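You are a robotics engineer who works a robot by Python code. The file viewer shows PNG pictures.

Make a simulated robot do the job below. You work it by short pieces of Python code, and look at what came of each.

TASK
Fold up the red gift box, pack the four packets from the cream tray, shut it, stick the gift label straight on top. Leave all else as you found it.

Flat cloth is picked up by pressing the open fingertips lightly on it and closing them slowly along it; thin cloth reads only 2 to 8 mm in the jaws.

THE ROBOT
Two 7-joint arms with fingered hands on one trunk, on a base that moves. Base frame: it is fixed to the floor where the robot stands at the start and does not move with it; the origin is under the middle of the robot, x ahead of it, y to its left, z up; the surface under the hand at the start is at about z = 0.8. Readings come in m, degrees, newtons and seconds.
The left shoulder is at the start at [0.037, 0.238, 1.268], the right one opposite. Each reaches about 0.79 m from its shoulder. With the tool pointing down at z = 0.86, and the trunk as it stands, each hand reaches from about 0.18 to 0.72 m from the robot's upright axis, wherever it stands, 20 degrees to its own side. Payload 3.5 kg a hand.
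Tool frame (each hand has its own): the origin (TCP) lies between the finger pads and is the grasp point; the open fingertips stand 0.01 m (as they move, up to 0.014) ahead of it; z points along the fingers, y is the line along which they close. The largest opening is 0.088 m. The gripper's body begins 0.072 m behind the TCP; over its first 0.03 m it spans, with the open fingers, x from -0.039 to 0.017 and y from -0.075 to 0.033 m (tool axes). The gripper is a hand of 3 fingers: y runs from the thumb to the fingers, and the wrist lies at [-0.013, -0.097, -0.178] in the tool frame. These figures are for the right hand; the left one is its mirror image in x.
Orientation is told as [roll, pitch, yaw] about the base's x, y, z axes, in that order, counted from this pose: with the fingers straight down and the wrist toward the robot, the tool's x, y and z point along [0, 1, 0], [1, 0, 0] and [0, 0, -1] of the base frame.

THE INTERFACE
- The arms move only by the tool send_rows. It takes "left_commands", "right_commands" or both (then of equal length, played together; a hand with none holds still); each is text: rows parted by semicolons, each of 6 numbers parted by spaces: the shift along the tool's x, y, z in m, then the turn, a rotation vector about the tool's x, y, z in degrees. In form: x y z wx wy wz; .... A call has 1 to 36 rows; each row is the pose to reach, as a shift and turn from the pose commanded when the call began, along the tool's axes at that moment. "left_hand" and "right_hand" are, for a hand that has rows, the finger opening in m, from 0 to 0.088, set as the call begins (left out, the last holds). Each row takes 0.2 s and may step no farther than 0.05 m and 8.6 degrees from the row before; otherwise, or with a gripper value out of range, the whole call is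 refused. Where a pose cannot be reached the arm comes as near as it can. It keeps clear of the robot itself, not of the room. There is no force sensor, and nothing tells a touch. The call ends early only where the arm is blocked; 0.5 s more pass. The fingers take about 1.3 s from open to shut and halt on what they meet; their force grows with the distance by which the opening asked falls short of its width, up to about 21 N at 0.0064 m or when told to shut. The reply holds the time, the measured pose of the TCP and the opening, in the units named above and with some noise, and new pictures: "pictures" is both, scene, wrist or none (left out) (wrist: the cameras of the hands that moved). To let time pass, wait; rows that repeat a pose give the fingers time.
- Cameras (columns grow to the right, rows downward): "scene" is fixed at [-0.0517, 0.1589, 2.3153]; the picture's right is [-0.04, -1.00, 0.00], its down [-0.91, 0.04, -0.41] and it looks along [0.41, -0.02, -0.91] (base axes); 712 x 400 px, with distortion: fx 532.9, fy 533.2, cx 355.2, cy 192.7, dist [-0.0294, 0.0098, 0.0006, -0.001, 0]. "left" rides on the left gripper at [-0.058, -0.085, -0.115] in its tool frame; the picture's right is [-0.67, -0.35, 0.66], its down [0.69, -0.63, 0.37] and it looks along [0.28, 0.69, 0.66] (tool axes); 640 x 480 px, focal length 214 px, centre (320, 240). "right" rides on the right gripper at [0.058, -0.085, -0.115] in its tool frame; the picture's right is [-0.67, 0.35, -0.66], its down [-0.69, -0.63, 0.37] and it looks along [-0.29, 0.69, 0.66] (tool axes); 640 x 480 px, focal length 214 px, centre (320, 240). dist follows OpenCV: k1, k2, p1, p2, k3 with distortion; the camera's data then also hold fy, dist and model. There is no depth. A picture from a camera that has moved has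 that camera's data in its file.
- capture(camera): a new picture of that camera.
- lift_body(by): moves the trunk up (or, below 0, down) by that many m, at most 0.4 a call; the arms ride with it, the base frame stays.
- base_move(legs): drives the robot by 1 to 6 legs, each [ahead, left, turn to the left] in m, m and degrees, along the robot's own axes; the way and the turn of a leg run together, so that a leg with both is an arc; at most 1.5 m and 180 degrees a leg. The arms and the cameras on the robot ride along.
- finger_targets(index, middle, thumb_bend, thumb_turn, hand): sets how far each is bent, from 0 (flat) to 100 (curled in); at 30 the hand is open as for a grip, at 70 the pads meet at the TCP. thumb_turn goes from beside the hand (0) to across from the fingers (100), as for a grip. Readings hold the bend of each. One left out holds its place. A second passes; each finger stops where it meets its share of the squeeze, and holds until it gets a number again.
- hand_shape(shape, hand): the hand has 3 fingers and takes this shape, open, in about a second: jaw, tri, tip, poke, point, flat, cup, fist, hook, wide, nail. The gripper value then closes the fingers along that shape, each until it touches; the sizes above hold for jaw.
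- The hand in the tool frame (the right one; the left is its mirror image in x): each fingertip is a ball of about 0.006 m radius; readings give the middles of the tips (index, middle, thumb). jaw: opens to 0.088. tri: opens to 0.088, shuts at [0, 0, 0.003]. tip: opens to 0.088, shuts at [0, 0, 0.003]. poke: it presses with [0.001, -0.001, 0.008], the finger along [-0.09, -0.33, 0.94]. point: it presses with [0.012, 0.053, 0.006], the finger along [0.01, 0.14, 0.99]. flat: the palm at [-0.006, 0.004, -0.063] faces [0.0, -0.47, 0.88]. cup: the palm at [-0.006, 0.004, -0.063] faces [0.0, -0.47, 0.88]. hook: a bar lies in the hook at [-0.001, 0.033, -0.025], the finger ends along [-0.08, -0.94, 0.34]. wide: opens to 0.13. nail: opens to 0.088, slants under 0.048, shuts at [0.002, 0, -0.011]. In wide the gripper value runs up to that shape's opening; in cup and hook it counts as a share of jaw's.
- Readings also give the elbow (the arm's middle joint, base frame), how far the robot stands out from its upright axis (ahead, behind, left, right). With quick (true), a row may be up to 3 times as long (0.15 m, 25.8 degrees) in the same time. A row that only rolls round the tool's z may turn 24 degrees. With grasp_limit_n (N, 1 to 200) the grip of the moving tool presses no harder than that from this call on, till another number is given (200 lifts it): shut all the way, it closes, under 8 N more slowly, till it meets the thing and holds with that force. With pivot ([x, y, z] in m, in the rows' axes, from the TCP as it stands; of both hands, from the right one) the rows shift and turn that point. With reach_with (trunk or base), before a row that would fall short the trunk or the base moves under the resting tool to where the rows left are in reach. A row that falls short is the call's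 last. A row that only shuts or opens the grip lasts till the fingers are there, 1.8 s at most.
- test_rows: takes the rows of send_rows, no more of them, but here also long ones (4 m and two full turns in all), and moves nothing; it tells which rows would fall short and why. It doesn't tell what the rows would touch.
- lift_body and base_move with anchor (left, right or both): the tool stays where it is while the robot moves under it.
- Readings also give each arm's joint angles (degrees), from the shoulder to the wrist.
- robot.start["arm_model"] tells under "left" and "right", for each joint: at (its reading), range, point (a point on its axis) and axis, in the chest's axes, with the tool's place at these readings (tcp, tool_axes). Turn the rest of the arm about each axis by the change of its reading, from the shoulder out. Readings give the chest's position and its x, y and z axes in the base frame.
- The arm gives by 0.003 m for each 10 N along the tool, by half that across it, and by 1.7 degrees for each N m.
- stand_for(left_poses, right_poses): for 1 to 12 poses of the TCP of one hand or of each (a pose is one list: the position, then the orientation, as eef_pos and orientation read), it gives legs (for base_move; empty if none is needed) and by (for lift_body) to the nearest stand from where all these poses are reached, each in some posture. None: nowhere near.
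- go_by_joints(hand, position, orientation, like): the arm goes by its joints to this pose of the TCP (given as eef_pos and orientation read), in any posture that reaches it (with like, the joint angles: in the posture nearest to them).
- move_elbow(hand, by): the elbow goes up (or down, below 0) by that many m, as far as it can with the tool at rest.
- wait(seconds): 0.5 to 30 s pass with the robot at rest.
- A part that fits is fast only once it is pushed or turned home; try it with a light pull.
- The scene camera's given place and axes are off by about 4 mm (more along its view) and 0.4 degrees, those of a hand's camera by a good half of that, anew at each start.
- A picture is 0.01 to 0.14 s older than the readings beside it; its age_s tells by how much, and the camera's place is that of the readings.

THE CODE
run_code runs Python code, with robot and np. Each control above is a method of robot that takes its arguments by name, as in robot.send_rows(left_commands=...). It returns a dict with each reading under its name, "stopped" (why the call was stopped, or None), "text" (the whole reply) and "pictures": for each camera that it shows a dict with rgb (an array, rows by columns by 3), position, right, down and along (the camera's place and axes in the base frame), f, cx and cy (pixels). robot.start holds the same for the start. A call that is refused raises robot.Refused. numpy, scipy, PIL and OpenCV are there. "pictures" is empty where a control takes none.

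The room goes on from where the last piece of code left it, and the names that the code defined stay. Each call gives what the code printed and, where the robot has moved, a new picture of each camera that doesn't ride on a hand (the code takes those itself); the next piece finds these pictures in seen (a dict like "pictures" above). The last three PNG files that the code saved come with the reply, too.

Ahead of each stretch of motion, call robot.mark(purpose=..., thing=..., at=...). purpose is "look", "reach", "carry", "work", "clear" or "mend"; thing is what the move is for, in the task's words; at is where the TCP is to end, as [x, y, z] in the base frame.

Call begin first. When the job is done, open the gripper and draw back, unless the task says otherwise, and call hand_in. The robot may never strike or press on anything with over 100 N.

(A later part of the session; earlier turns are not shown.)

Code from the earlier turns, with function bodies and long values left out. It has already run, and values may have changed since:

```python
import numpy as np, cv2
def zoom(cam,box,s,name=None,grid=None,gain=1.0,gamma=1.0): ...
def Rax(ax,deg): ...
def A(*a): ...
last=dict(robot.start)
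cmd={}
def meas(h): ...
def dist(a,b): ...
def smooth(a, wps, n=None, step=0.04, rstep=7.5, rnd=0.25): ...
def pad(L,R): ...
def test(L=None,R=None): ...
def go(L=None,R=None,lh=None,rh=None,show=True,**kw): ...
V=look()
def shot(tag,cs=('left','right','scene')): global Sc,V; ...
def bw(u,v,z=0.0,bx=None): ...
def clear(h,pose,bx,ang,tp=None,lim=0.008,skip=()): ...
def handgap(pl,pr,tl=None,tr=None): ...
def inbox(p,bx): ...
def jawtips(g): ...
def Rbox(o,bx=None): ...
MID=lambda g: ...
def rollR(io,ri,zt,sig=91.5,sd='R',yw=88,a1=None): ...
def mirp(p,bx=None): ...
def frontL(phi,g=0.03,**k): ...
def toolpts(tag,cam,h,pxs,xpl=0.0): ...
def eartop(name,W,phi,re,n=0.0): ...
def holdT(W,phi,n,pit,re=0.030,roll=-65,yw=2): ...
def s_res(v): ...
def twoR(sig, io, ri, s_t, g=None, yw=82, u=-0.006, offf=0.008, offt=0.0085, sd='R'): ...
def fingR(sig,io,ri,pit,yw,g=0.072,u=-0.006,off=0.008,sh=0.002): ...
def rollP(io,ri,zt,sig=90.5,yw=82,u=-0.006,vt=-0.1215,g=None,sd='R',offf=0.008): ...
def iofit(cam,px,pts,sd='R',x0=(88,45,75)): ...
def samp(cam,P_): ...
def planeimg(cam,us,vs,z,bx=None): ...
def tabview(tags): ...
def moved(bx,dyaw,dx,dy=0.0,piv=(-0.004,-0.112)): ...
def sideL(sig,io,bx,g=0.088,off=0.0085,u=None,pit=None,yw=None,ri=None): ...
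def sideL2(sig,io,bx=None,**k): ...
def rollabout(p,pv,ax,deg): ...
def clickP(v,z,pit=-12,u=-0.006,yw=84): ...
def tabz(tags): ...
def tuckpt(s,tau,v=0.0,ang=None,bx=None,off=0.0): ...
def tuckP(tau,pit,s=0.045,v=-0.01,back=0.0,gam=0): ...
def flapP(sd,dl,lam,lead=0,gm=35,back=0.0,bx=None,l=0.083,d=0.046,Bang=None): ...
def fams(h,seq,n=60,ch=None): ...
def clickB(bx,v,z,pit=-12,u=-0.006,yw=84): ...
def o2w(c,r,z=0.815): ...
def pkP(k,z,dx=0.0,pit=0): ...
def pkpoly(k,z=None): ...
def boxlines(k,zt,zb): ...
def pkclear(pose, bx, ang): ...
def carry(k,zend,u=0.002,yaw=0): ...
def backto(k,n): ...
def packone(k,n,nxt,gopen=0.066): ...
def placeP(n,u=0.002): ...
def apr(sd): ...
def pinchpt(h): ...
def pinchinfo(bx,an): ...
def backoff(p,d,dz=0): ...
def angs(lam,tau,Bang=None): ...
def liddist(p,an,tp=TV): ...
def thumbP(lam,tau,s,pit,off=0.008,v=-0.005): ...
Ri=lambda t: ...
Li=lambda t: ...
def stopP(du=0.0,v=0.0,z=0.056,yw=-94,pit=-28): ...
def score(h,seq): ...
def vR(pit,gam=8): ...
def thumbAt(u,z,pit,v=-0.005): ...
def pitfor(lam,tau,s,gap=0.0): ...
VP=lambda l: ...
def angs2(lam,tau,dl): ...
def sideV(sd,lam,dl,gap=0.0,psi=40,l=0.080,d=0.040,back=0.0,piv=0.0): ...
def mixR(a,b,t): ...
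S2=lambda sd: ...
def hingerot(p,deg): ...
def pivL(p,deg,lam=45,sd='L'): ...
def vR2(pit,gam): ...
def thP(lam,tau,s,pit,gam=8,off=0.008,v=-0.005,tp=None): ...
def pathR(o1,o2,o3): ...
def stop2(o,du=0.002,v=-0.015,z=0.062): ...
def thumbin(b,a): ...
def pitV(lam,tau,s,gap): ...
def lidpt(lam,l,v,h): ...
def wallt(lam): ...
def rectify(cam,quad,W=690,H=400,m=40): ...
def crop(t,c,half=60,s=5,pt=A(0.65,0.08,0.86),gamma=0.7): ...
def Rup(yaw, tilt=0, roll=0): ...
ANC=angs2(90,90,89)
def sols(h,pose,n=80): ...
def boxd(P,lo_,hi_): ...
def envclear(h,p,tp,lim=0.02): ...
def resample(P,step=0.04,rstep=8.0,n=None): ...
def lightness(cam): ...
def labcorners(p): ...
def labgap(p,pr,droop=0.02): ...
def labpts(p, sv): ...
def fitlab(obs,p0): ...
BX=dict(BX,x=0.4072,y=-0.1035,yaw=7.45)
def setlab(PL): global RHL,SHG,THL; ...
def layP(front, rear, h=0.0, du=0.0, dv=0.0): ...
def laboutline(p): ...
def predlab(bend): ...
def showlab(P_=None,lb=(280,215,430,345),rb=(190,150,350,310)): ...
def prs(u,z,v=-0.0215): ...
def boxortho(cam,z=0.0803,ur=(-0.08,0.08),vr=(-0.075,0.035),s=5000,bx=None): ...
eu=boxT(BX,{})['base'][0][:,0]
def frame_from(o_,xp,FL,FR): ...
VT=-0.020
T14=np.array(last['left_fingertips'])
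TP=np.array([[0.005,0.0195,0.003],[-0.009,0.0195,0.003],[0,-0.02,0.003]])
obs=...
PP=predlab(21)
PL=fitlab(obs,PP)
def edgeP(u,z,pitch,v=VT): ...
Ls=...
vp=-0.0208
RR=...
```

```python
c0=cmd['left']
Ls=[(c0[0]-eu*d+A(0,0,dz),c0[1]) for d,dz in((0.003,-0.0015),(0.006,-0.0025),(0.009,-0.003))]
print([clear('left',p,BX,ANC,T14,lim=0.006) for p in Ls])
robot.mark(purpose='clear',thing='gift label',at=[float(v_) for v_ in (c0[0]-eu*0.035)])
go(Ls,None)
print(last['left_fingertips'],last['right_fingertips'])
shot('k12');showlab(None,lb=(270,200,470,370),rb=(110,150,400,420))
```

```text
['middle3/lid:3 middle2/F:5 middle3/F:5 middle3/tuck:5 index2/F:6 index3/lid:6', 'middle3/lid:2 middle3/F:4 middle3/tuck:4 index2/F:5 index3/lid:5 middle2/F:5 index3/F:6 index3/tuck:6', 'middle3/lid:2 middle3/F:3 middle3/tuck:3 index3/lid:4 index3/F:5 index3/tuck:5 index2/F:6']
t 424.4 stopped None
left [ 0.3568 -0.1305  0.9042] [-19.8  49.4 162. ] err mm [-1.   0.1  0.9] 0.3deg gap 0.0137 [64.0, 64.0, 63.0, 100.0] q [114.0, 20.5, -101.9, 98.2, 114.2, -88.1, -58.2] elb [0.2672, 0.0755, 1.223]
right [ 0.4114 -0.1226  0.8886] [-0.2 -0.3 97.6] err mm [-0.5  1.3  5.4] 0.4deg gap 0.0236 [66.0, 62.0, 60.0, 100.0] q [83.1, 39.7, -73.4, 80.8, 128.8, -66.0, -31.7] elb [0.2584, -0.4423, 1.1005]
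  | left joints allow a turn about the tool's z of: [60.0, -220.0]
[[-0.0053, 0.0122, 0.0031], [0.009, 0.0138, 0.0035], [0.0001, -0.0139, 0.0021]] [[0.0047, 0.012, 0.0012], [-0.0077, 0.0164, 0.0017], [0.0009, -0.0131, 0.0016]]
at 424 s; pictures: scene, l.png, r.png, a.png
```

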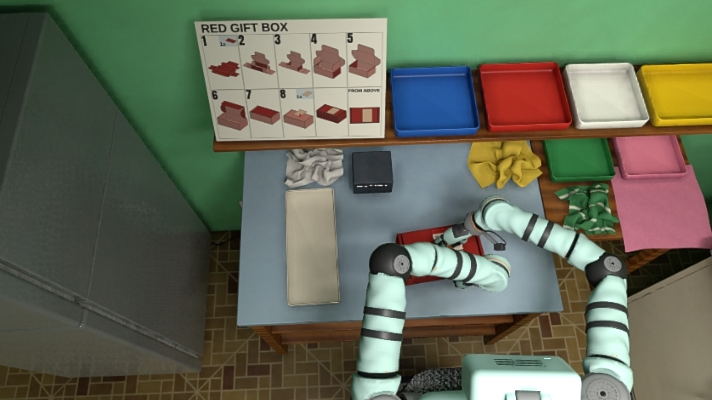

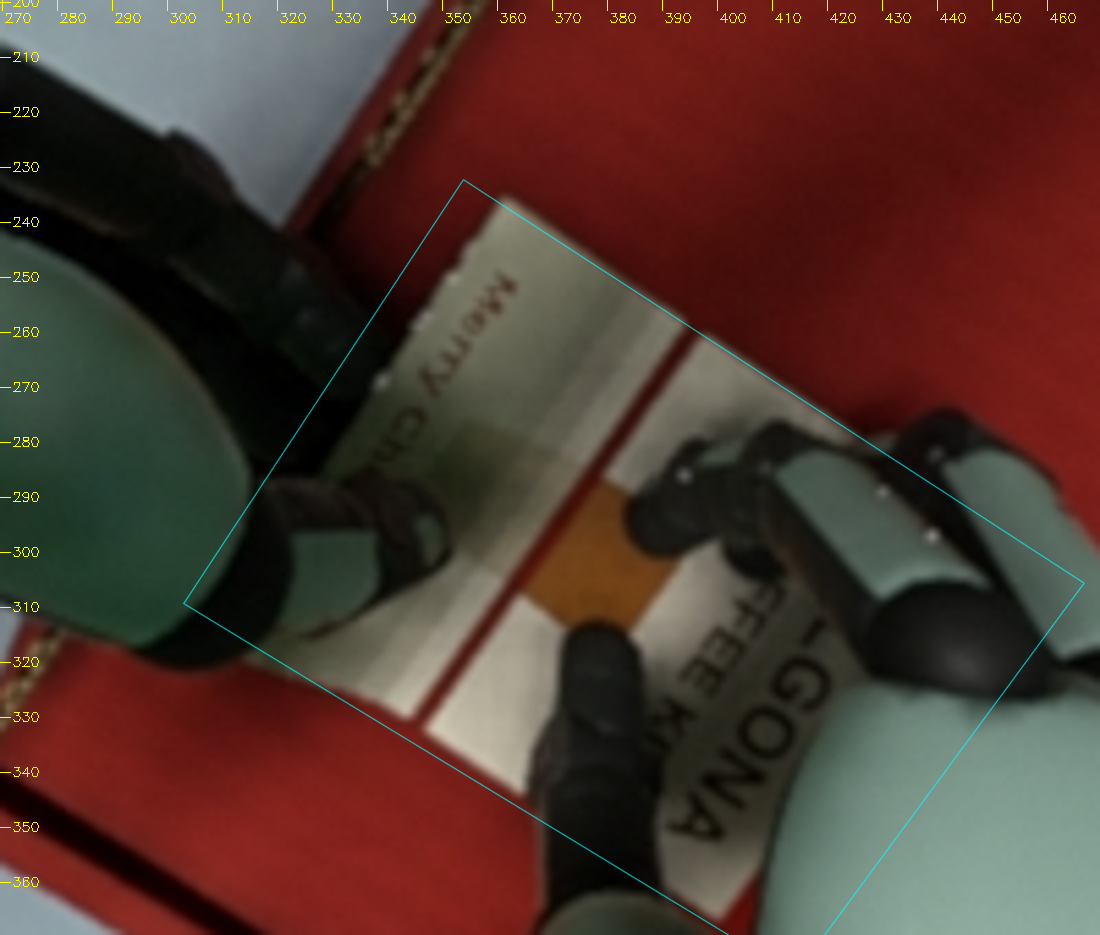

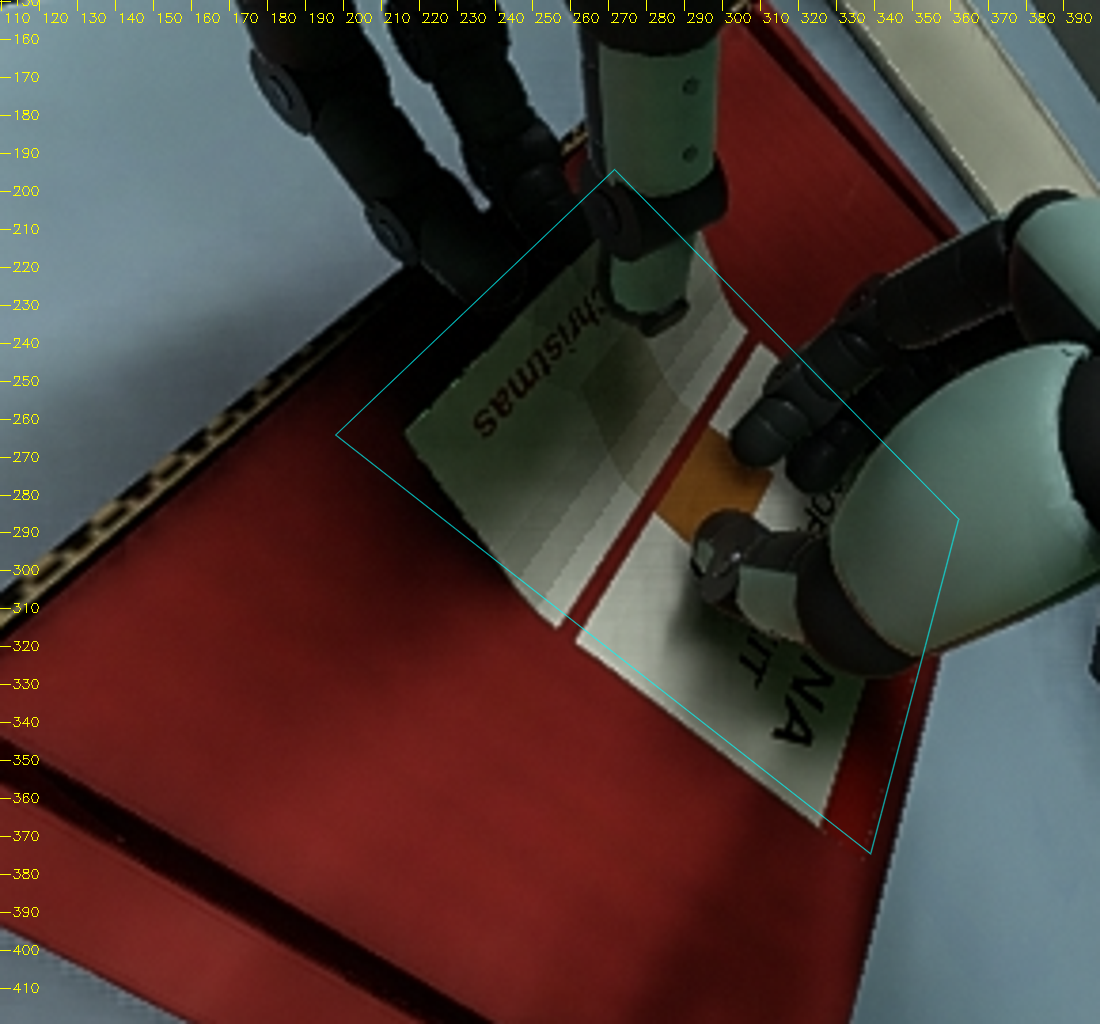

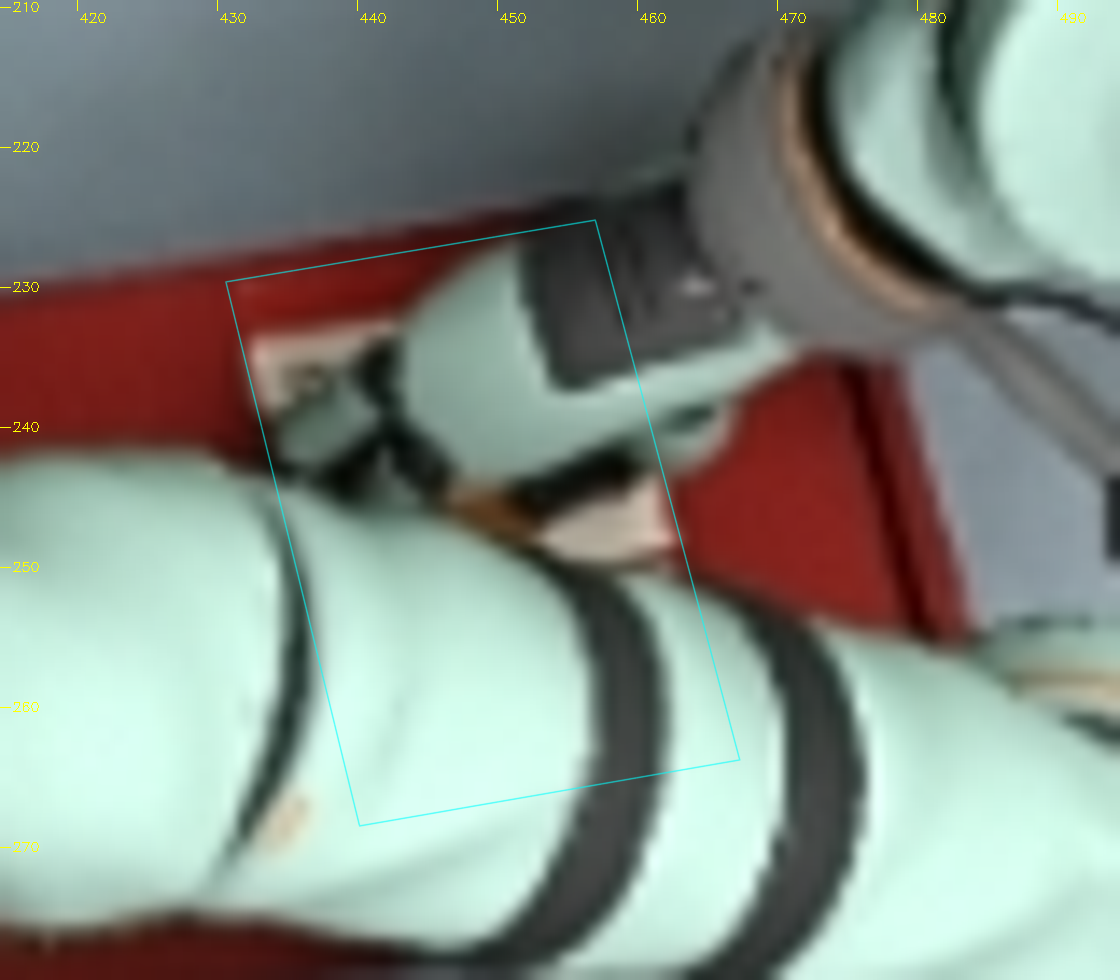

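```python
c0=cmd['left']
Ls=[(c0[0]-eu*d+A(0,0,dz),c0[1]) for d,dz in((0.003,0),(0.007,0),(0.012,0),(0.018,0.0))]
print([clear('left',p,BX,ANC,T14,lim=0.006) for p in Ls])
go(Ls,None)
print(last['left_fingertips'],last['right_fingertips'])
shot('k13');showlab(None,lb=(270,200,490,380),rb=(110,150,400,420))
```

```text
['middle3/F:2 middle3/lid:2 middle3/tuck:2 index3/lid:4 index3/F:5 index3/tuck:5', 'middle3/F:2 middle3/lid:2 middle3/tuck:2 index3/F:4 index3/lid:4 index3/tuck:4', 'middle3/F:2 index3/F:4 index3/lid:5 index3/tuck:5 middle3/lid:5 middle3/tuck:5', 'index3/F:6 middle3/F:6']
t 425.6 stopped None
left [ 0.3392 -0.1324  0.903 ] [-19.8  49.5 161.9] err mm [-0.8  0.5 -0.3] 0.5deg gap 0.0137 [64.0, 64.0, 63.0, 100.0] q [115.1, 20.0, -102.1, 101.4, 114.2, -87.8, -54.6] elb [0.2646, 0.0674, 1.2267]
right [ 0.4112 -0.1227  0.889 ] [-0.1 -0.3 97.5] err mm [-0.7  1.2  5.8] 0.3deg gap 0.0254 [62.0, 61.0, 59.0, 100.0] q [83.2, 39.7, -73.4, 80.7, 128.9, -66.1, -31.6] elb [0.2584, -0.4423, 1.1005]
  | left joints allow a turn about the tool's z of: [50.0, -220.0]
[[-0.0053, 0.0122, 0.0031], [0.009, 0.0138, 0.0035], [0.0001, -0.0139, 0.0021]] [[0.0049, 0.0162, 0.0016], [-0.0089, 0.0169, 0.0013], [0.0004, -0.0146, 0.0014]]
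at 426 s; pictures: scene, l.png, r.png, a.png
```

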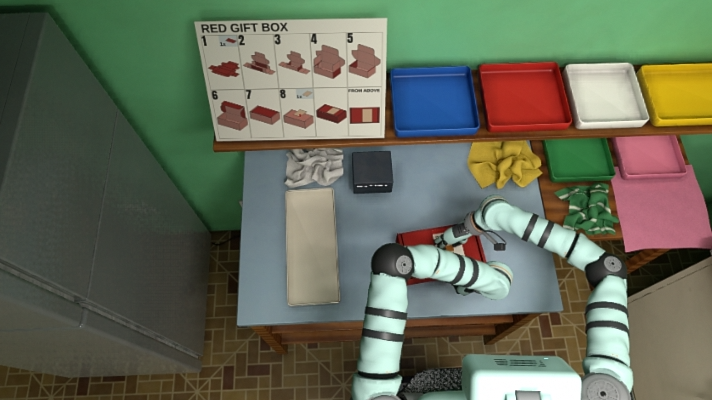

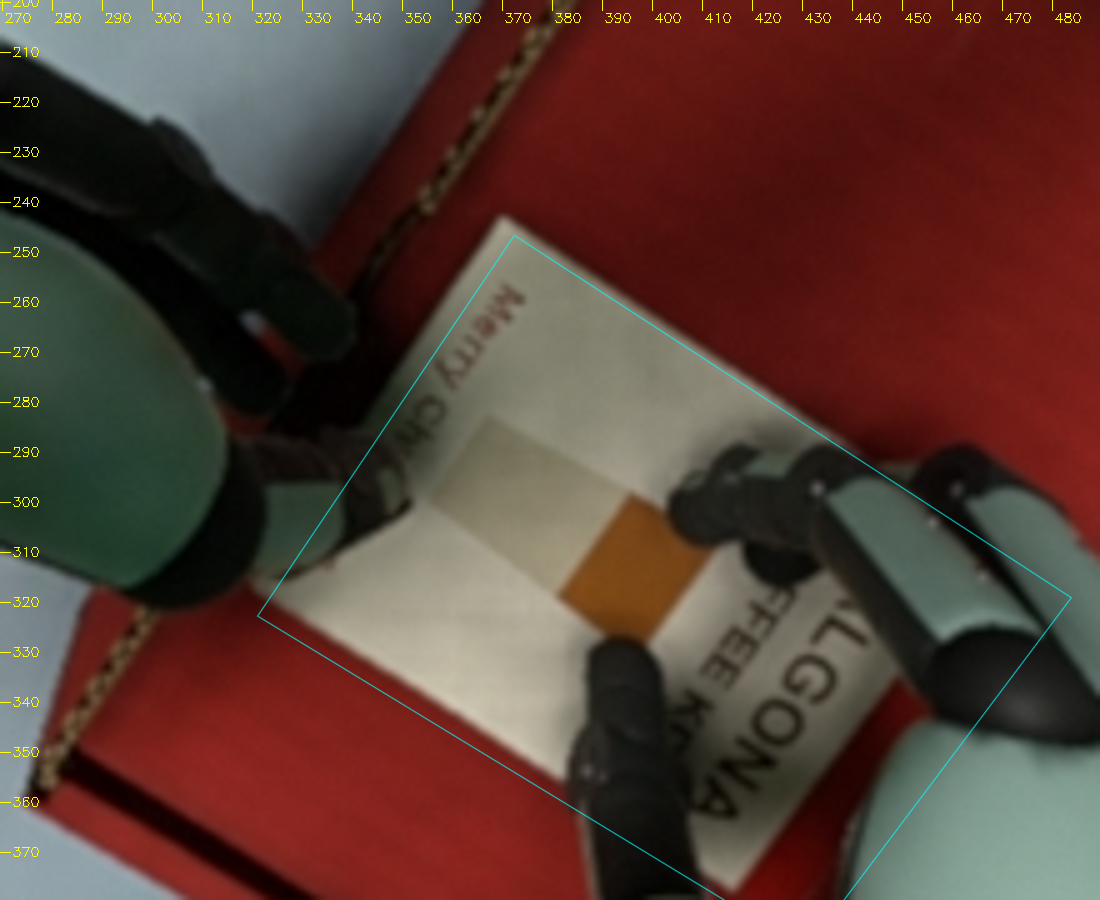

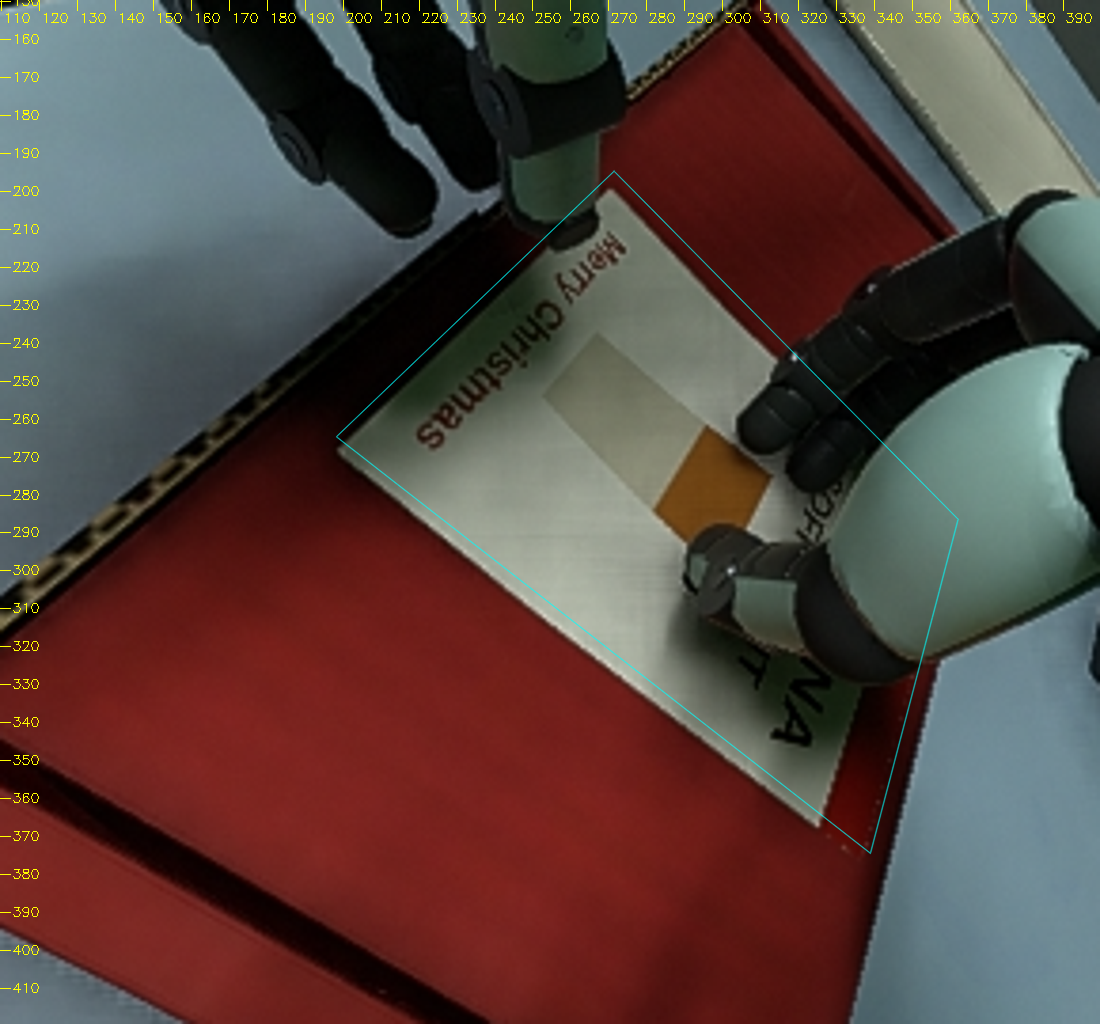

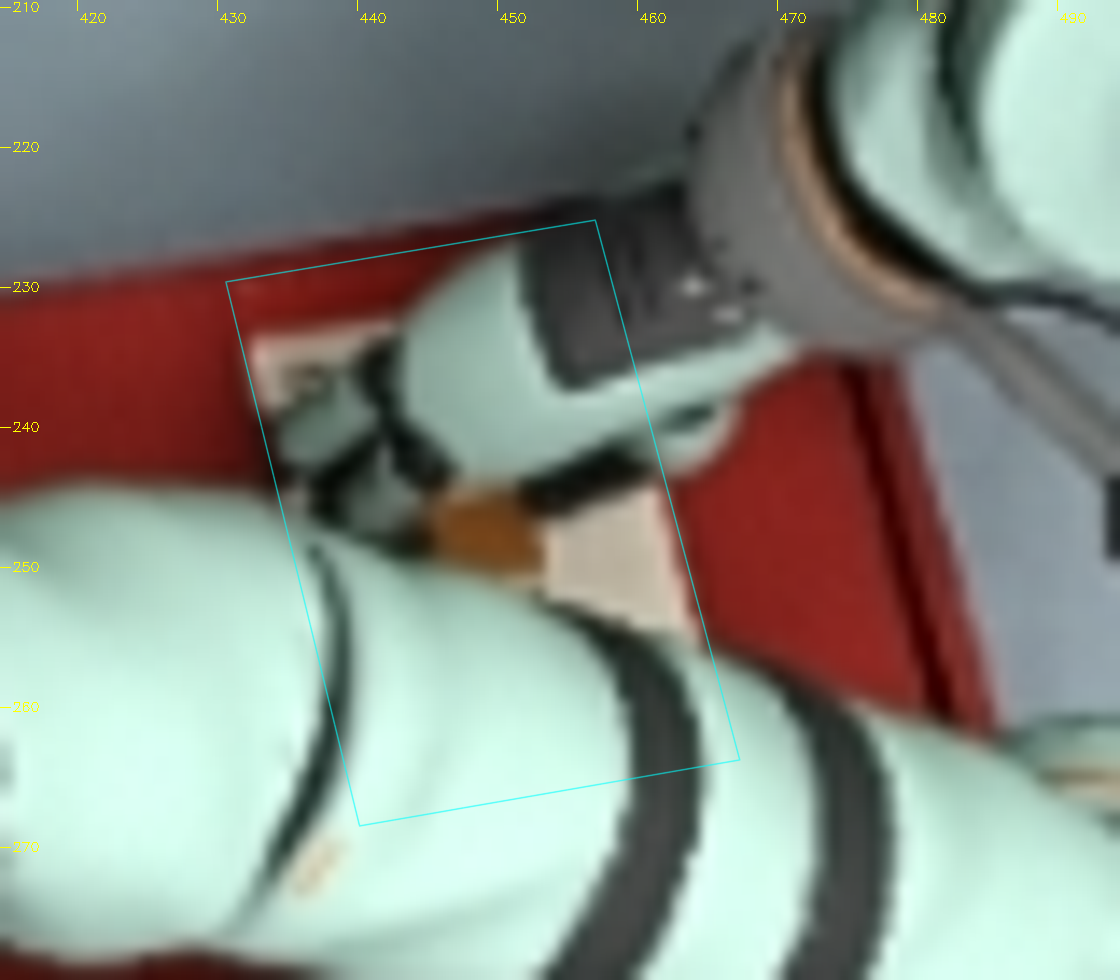

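```python
vA=-0.0205-0.0150;vB=-0.0205+0.0150
def pat(u0,v0,u,v,zc,first=False):
    return [prs(u0,0.094,v0),prs(u0+(u-u0)*0.3,0.103,v0+(v-v0)*0.3),prs(u,0.101,v),prs(u,0.090,v),prs(u,zc+0.002,v),prs(u,zc,v)]
R1=pat(0.002,vp,0.036,vA,0.0815)
R2=pat(0.036,vA,-0.002,vA,0.080)+[prs(-0.002,0.080,vA)]*2+pat(-0.002,vA,-0.041,vA,0.079)+[prs(-0.041,0.079,vA)]*2+pat(-0.041,vA,-0.041,vB,0.079)
c0=cmd['left'];LM=(A(0.315,-0.04,0.955),c0[1]);LR=(A(0.37,0.17,1.0),mixR(c0[1],Rup(-10,30),0.9))
L1=smooth(c0,[(c0[0]-eu*0.018+A(0,0,0.02),c0[1]),LM],n=len(R1));L2=smooth(LM,[LR],step=0.03)
print(score('left',L1+L2),score('right',R1+R2))
TO=jawtips(0.088)*A(-1,1,1)
print([round(handgap(a,b,T14,TP)[0],3) for a,b in zip(L1,R1)],[round(handgap(a,b,TO,TP)[0],3) for a,b in zip(*pad([LM]+L2,[R1[-1]]+R2))])
print([clear('left',p,BX,ANC,T14) for p in L1],[clear('left',p,BX,ANC,TO)+envclear('left',p,TO) for p in [LM]+L2])
print(test(L1+L2,R1+R2))
```

```text
(np.float64(0.02030051869836967), np.float64(10.248153246887767), np.float64(9.273701199226153), array([ 108,   93,  -99,  131,  102,  -72, -106])) (np.float64(0.02784229916649851), np.float64(28.914811870308796), np.float64(9.165842760174755), array([ 82,  42, -76,  92, 122, -60, -24]))
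[np.float64(0.055), np.float64(0.066), np.float64(0.088), np.float64(0.093), np.float64(0.103), np.float64(0.109)] [np.float64(0.095), np.float64(0.098), np.float64(0.106), np.float64(0.121), np.float64(0.148), np.float64(0.176), np.float64(0.203), np.float64(0.228), np.float64(0.251), np.float64(0.26), np.float64(0.259), np.float64(0.26), np.float64(0.261), np.float64(0.262), np.float64(0.262), np.float64(0.262), np.float64(0.262), np.float64(0.261), np.float64(0.251), np.float64(0.23), np.float64(0.231), np.float64(0.232), np.float64(0.232)]
['', '', '', '', '', ''] ['', '', '', '', '', '', '', '', '', '']
every row is in reach
left fingertips at the last pose, as now bent (base frame): [[0.367, 0.176, 0.988], [0.364, 0.162, 0.987], [0.378, 0.168, 1.011]]
right fingertips at the last pose, as now bent (base frame): [[0.361, -0.099, 0.879], [0.374, -0.096, 0.879], [0.369, -0.128, 0.88]]
at 426 s; pictures: scene
```

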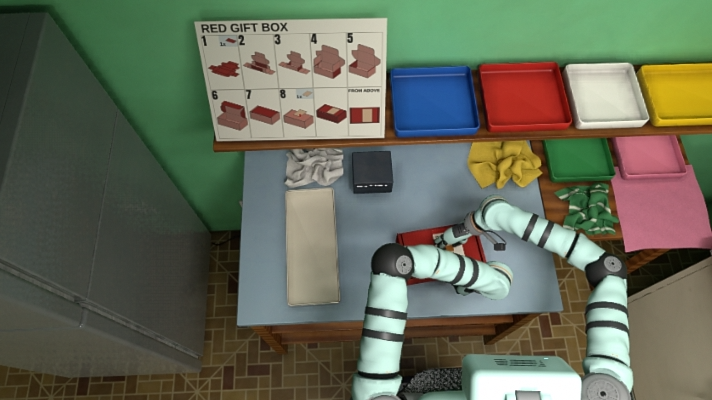

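```python
robot.mark(purpose='work',thing='gift label',at=[float(v_) for v_ in R2[-1][0]])
go(L1,R1,rh=0.020)
print(last['right_fingertips'],inbox(meas('right')[0],BX))
shot('k14');showlab(None,lb=(200,120,480,400),rb=(80,120,400,420))
```

```text
t 428.0 stopped None
left [ 0.3144 -0.0384  0.9548] [-19.8  49.2 162.2] err mm [-0.6  1.6 -0.2] 0.1deg gap 0.0137 [64.0, 64.0, 63.0, 100.0] q [119.8, 39.7, -102.6, 122.6, 115.1, -88.4, -53.4] elb [0.2478, 0.1612, 1.2763]
right [ 0.4482 -0.1343  0.8919] [-0.1 -0.1 97.6] err mm [ 0.7 -0.3  8.7] 0.2deg gap 0.0189 [61.0, 62.0, 61.0, 100.0] q [83.5, 36.1, -70.8, 68.6, 133.6, -72.9, -37.5] elb [0.2638, -0.4233, 1.0988]
  | left joints allow a turn about the tool's z of: [80.0, -90.0] / right joints allow a turn about the tool's z of: [180.0, -40.0]
[[0.0047, 0.0146, 0.0047], [-0.0093, 0.0141, 0.0029], [-0.0002, -0.0169, 0.0033]] [ 0.0367 -0.0359  0.0902]
at 428 s; pictures: scene, l.png, r.png, a.png
```

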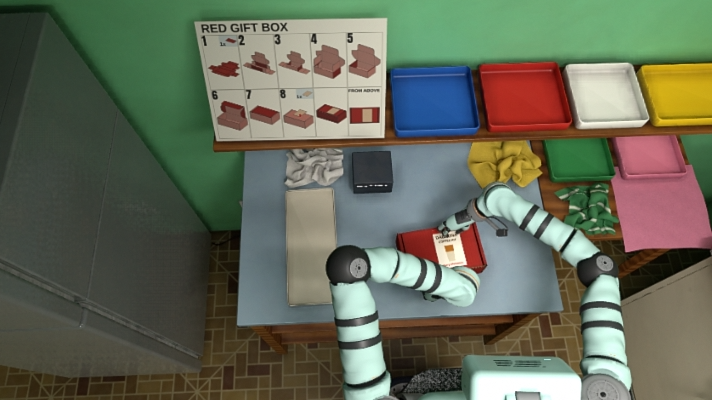

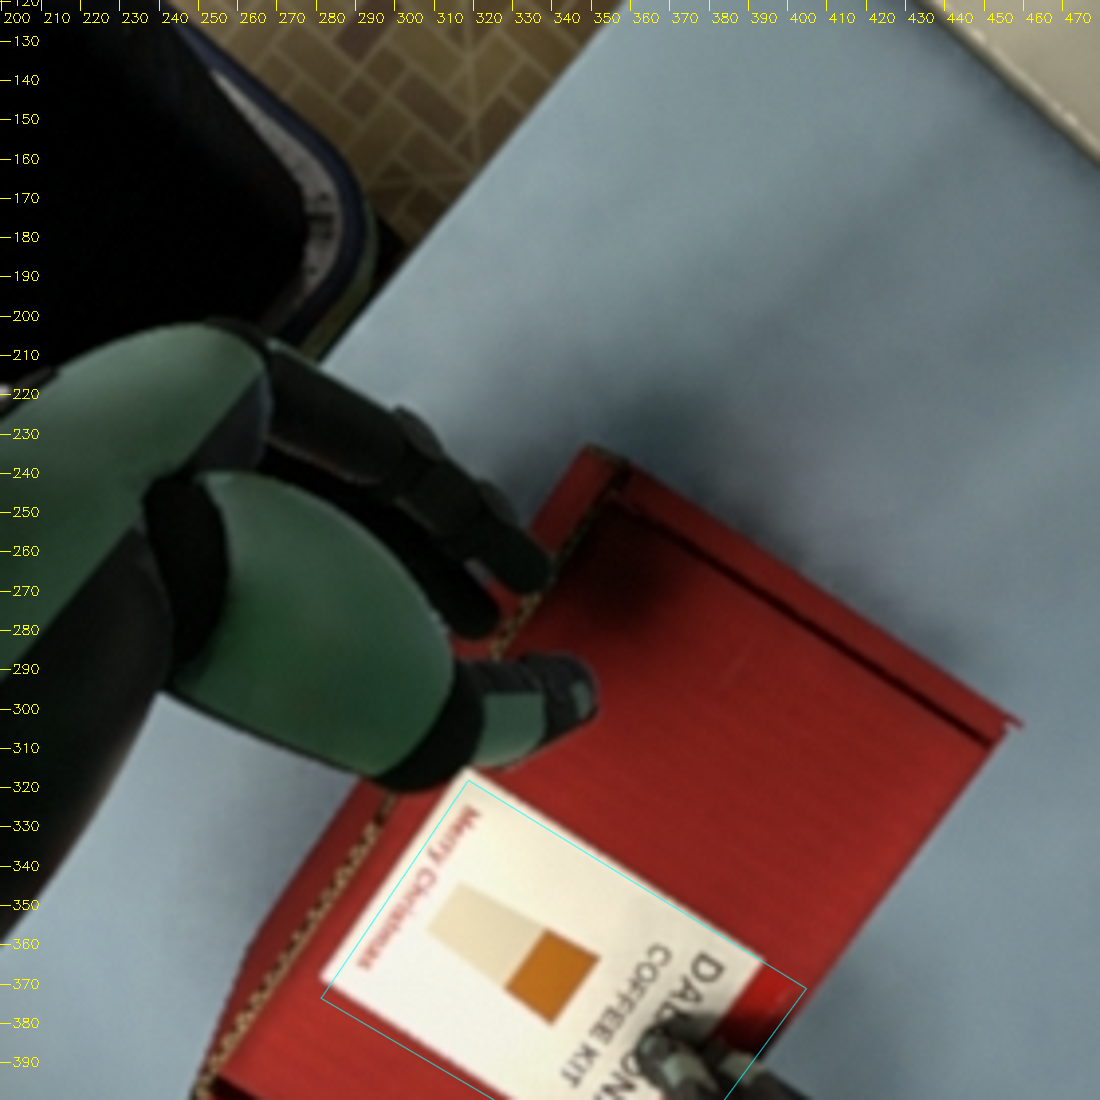

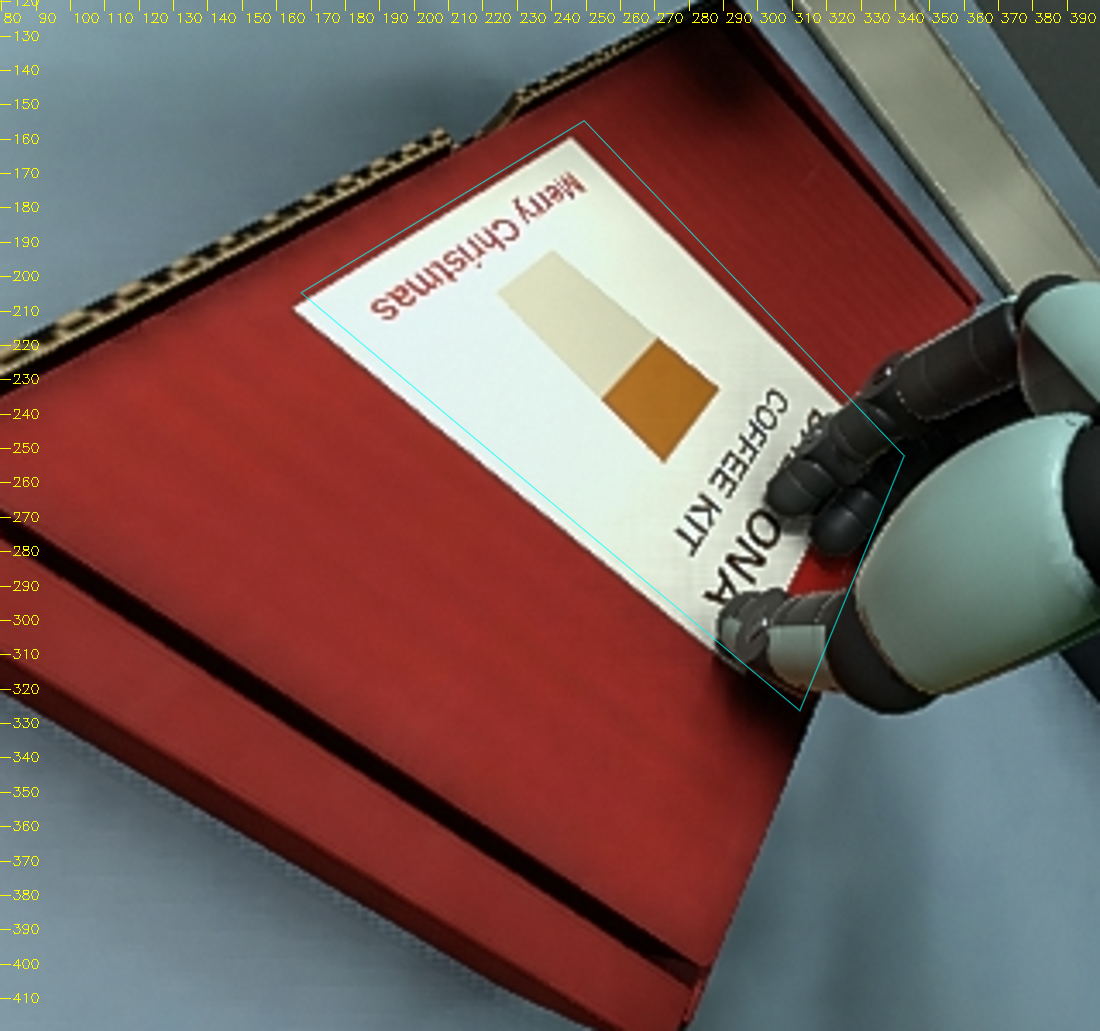

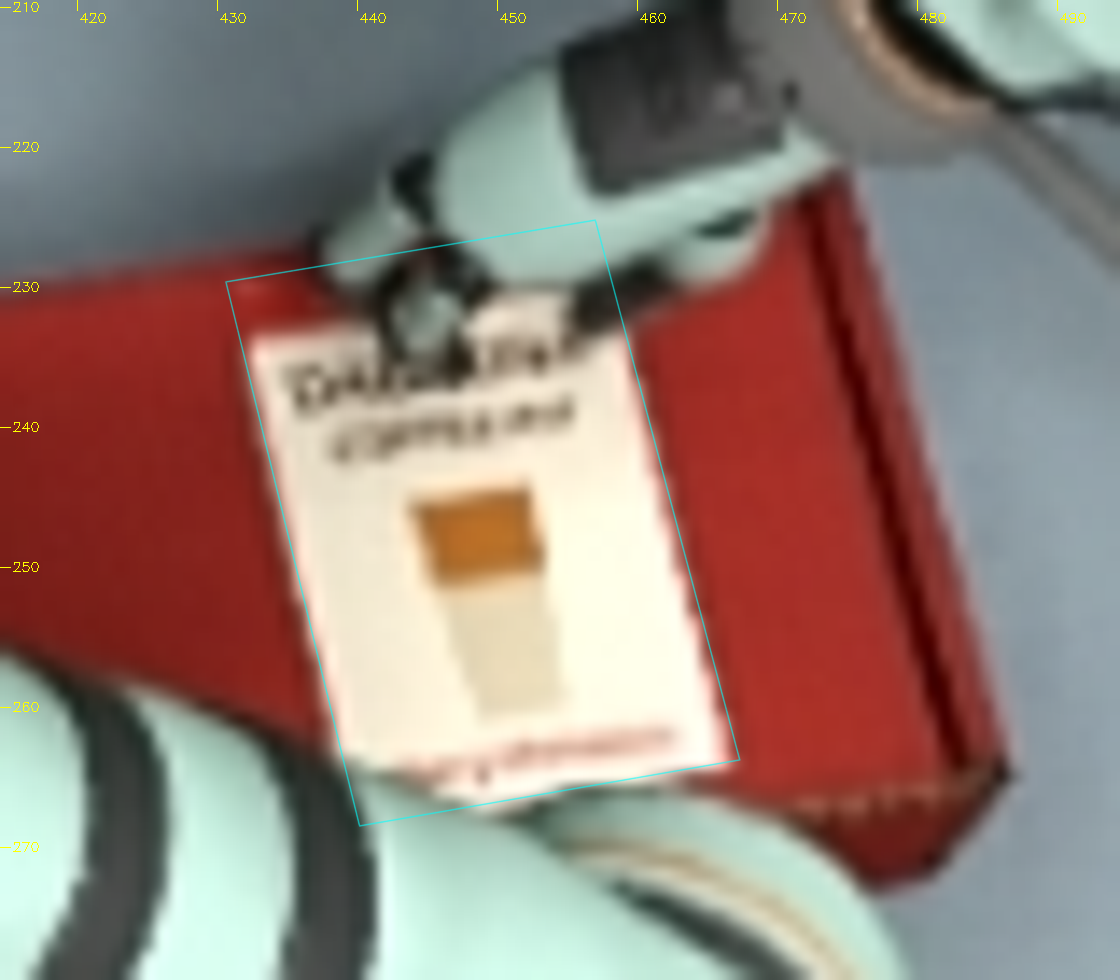

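```python
R2=pat(0.036,vA,-0.003,vA+0.001,0.082)+[prs(-0.003,0.082,vA+0.001)]*2+pat(-0.003,vA+0.001,-0.042,vA+0.001,0.0805)+[prs(-0.042,0.0805,vA+0.001)]*2+pat(-0.042,vA+0.001,-0.042,vB+0.001,0.0805)
go(L2,R2,lh=0.088)
print(last['right_fingertips'],inbox(meas('right')[0],BX))
shot('k15');showlab(None,lb=(0,0,640,480),rb=(140,140,460,440))
```

```text
t 433.5 stopped None
left [0.3723 0.1697 1.0015] [ -2.5  59.1 168.7] err mm [ 2.3 -0.3  1.5] 0.1deg gap 0.0821 [32.0, 31.0, 34.0, 97.0] q [106.1, 93.2, -96.9, 131.1, 102.1, -72.7, -105.9] elb [0.0836, 0.3851, 1.243]
right [ 0.3657 -0.111   0.887 ] [-0.1 -0.1 97.7] err mm [-0.4  2.4  4.8] 0.3deg gap 0.0193 [61.0, 62.0, 61.0, 100.0] q [82.9, 42.8, -75.5, 93.3, 121.6, -60.1, -23.2] elb [0.2535, -0.4567, 1.1073]
  | left joints allow a turn about the tool's z of: [160.0, -80.0] / right joints allow a turn about the tool's z of: [130.0, -90.0]
[[0.0056, 0.0158, 0.004], [-0.0093, 0.0141, 0.0029], [-0.0002, -0.0169, 0.0033]] [-0.0421 -0.0021  0.0853]
at 433 s; pictures: scene, l.png, r.png, a.png
```

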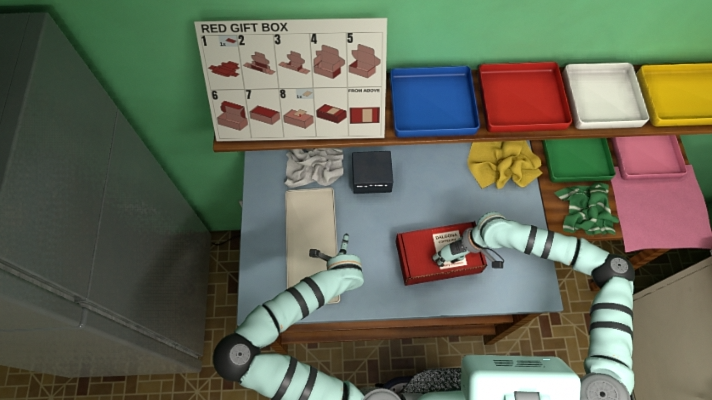

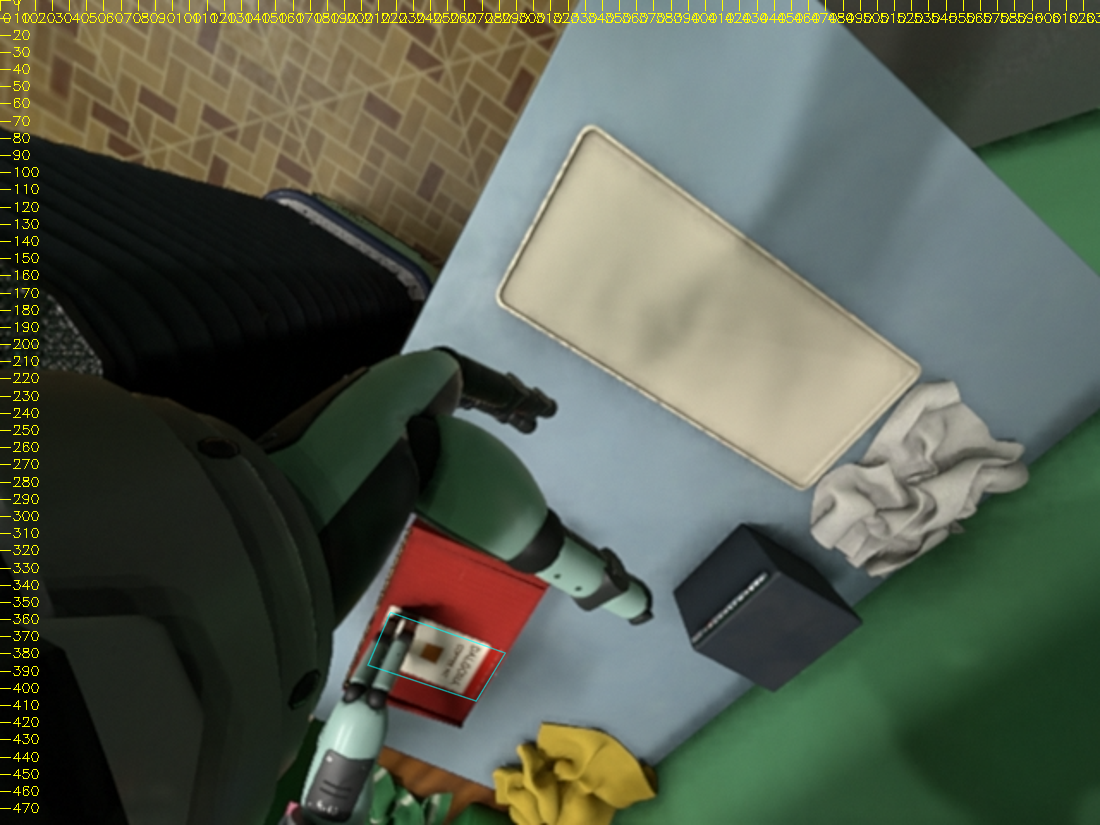

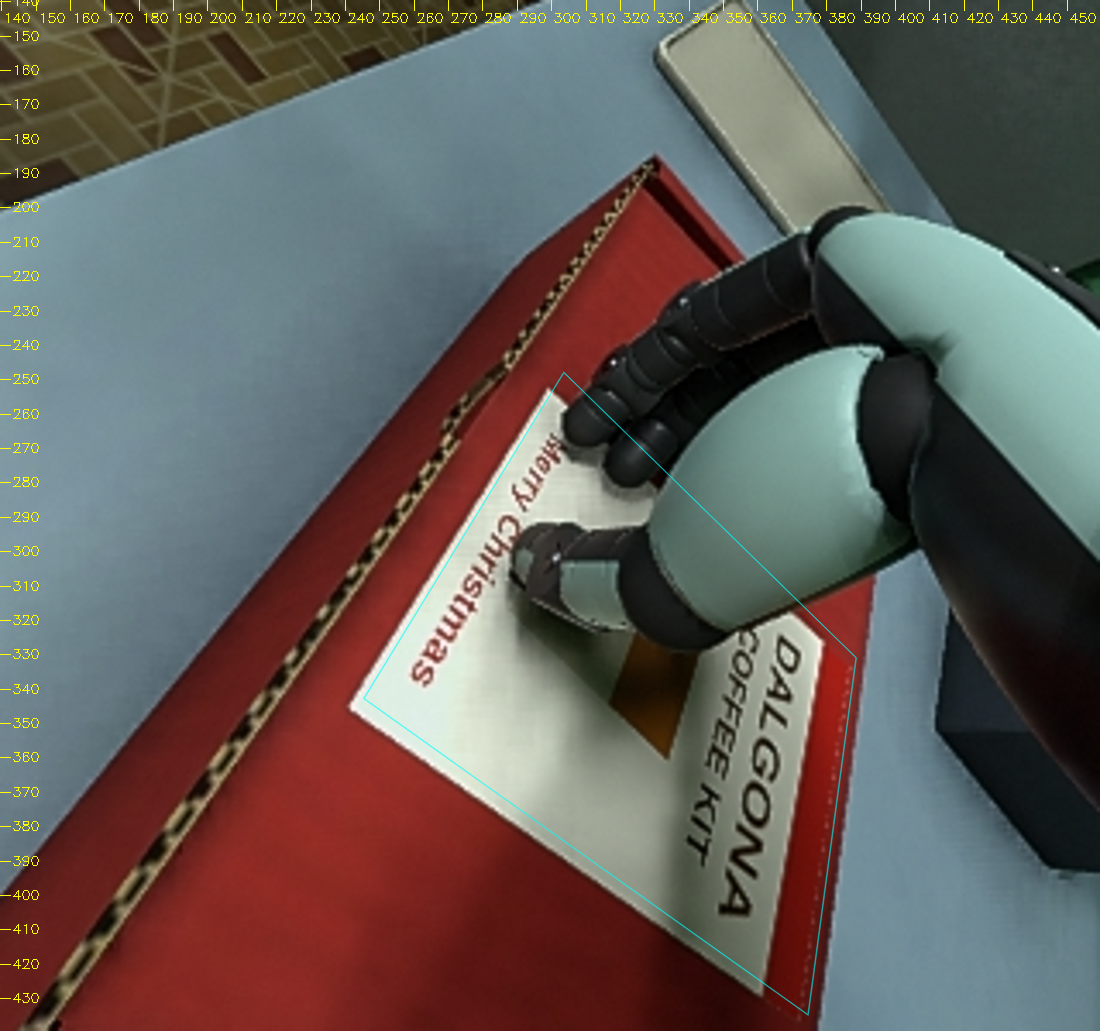

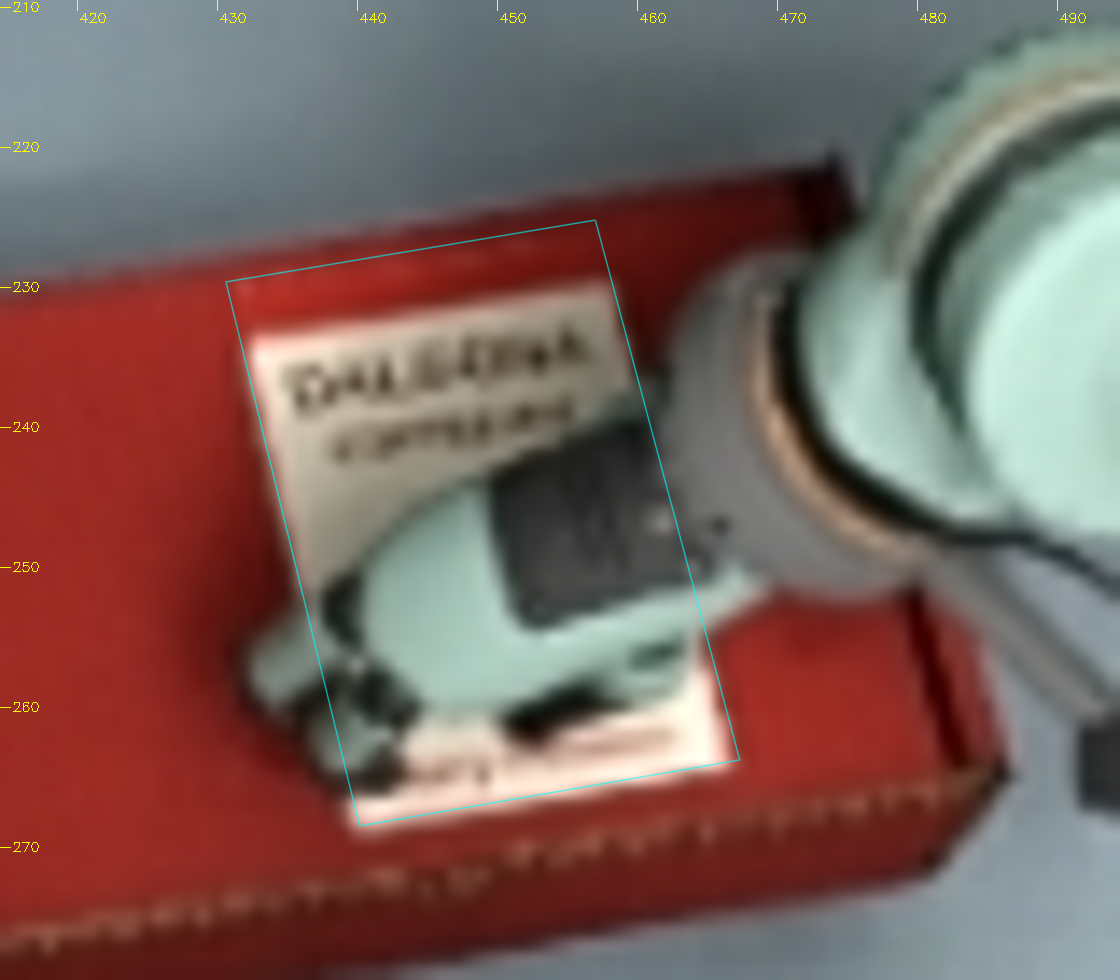

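```python
RE=(A(0.36,-0.29,0.99),Rbox([0,0,70]))
Ra_=[prs(-0.042,0.091,vB+0.001),prs(-0.042,0.112,vB),prs(-0.042,0.13,vB-0.008)]
Rb2=smooth(Ra_[-1],[(bw(-0.046,-0.06,0.17),mixR(Ra_[-1][1],RE[1],0.3)),RE],step=0.035)
print(score('right',Ra_+Rb2))
robot.mark(purpose='clear',thing='red gift box',at=[float(v_) for v_ in RE[0]])
go(None,Ra_);shot('k16',('right',));Vr16=V['right']
go(None,Rb2,rh=0.088)
shot('k17')
zoom(V['scene'],(370,195,510,305),8,'a.png',grid=20);zoom(V['right'],(0,0,640,480),2,'r.png',gamma=0.8);zoom(Vr16,(0,0,640,480),2,'l.png',gamma=0.8);None
```

```text
(np.float64(0.008518469611002518), np.float64(31.11870098139198), np.float64(5.580677782976451), array([ 83,  78, -70, 111, 133, -62, -17]))
t 434.6 stopped None
left [0.3724 0.1706 0.9999] [ -2.5  59.1 168.8] err mm [ 2.4  0.6 -0.1] 0.2deg gap 0.0821 [32.0, 31.0, 34.0, 97.0] q [106.1, 93.4, -96.8, 131.2, 102.2, -72.8, -105.9] elb [0.0849, 0.3858, 1.2442]
right [ 0.3671 -0.1207  0.9311] [ 0.   0.  97.7] err mm [-0.2  1.6 -0.6] 0.3deg gap 0.0208 [60.0, 60.0, 60.0, 100.0] q [86.6, 46.1, -73.5, 95.7, 126.3, -64.1, -20.6] elb [0.2549, -0.4641, 1.1332]
  | right joints allow a turn about the tool's z of: [150.0, -70.0]
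t 436.4 stopped None
left [0.3727 0.1692 0.9998] [ -2.6  59.1 168.5] err mm [ 2.7 -0.8 -0.2] 0.2deg gap 0.0821 [32.0, 31.0, 34.0, 97.0] q [105.8, 93.1, -97.0, 131.1, 101.8, -72.5, -105.8] elb [0.084, 0.383, 1.2458]
right [ 0.3606 -0.2892  0.9902] [ 0.1 -0.1 77.5] err mm [0.6 0.8 0.2] 0.2deg gap 0.0863 [30.0, 30.0, 32.0, 97.0] q [82.6, 78.8, -68.7, 111.8, 132.4, -62.7, -15.9] elb [0.1482, -0.5951, 1.1828]
  | right joints allow a turn about the tool's z of: [170.0, -50.0]
at 436 s; pictures: scene, a.png, r.png, l.png
```

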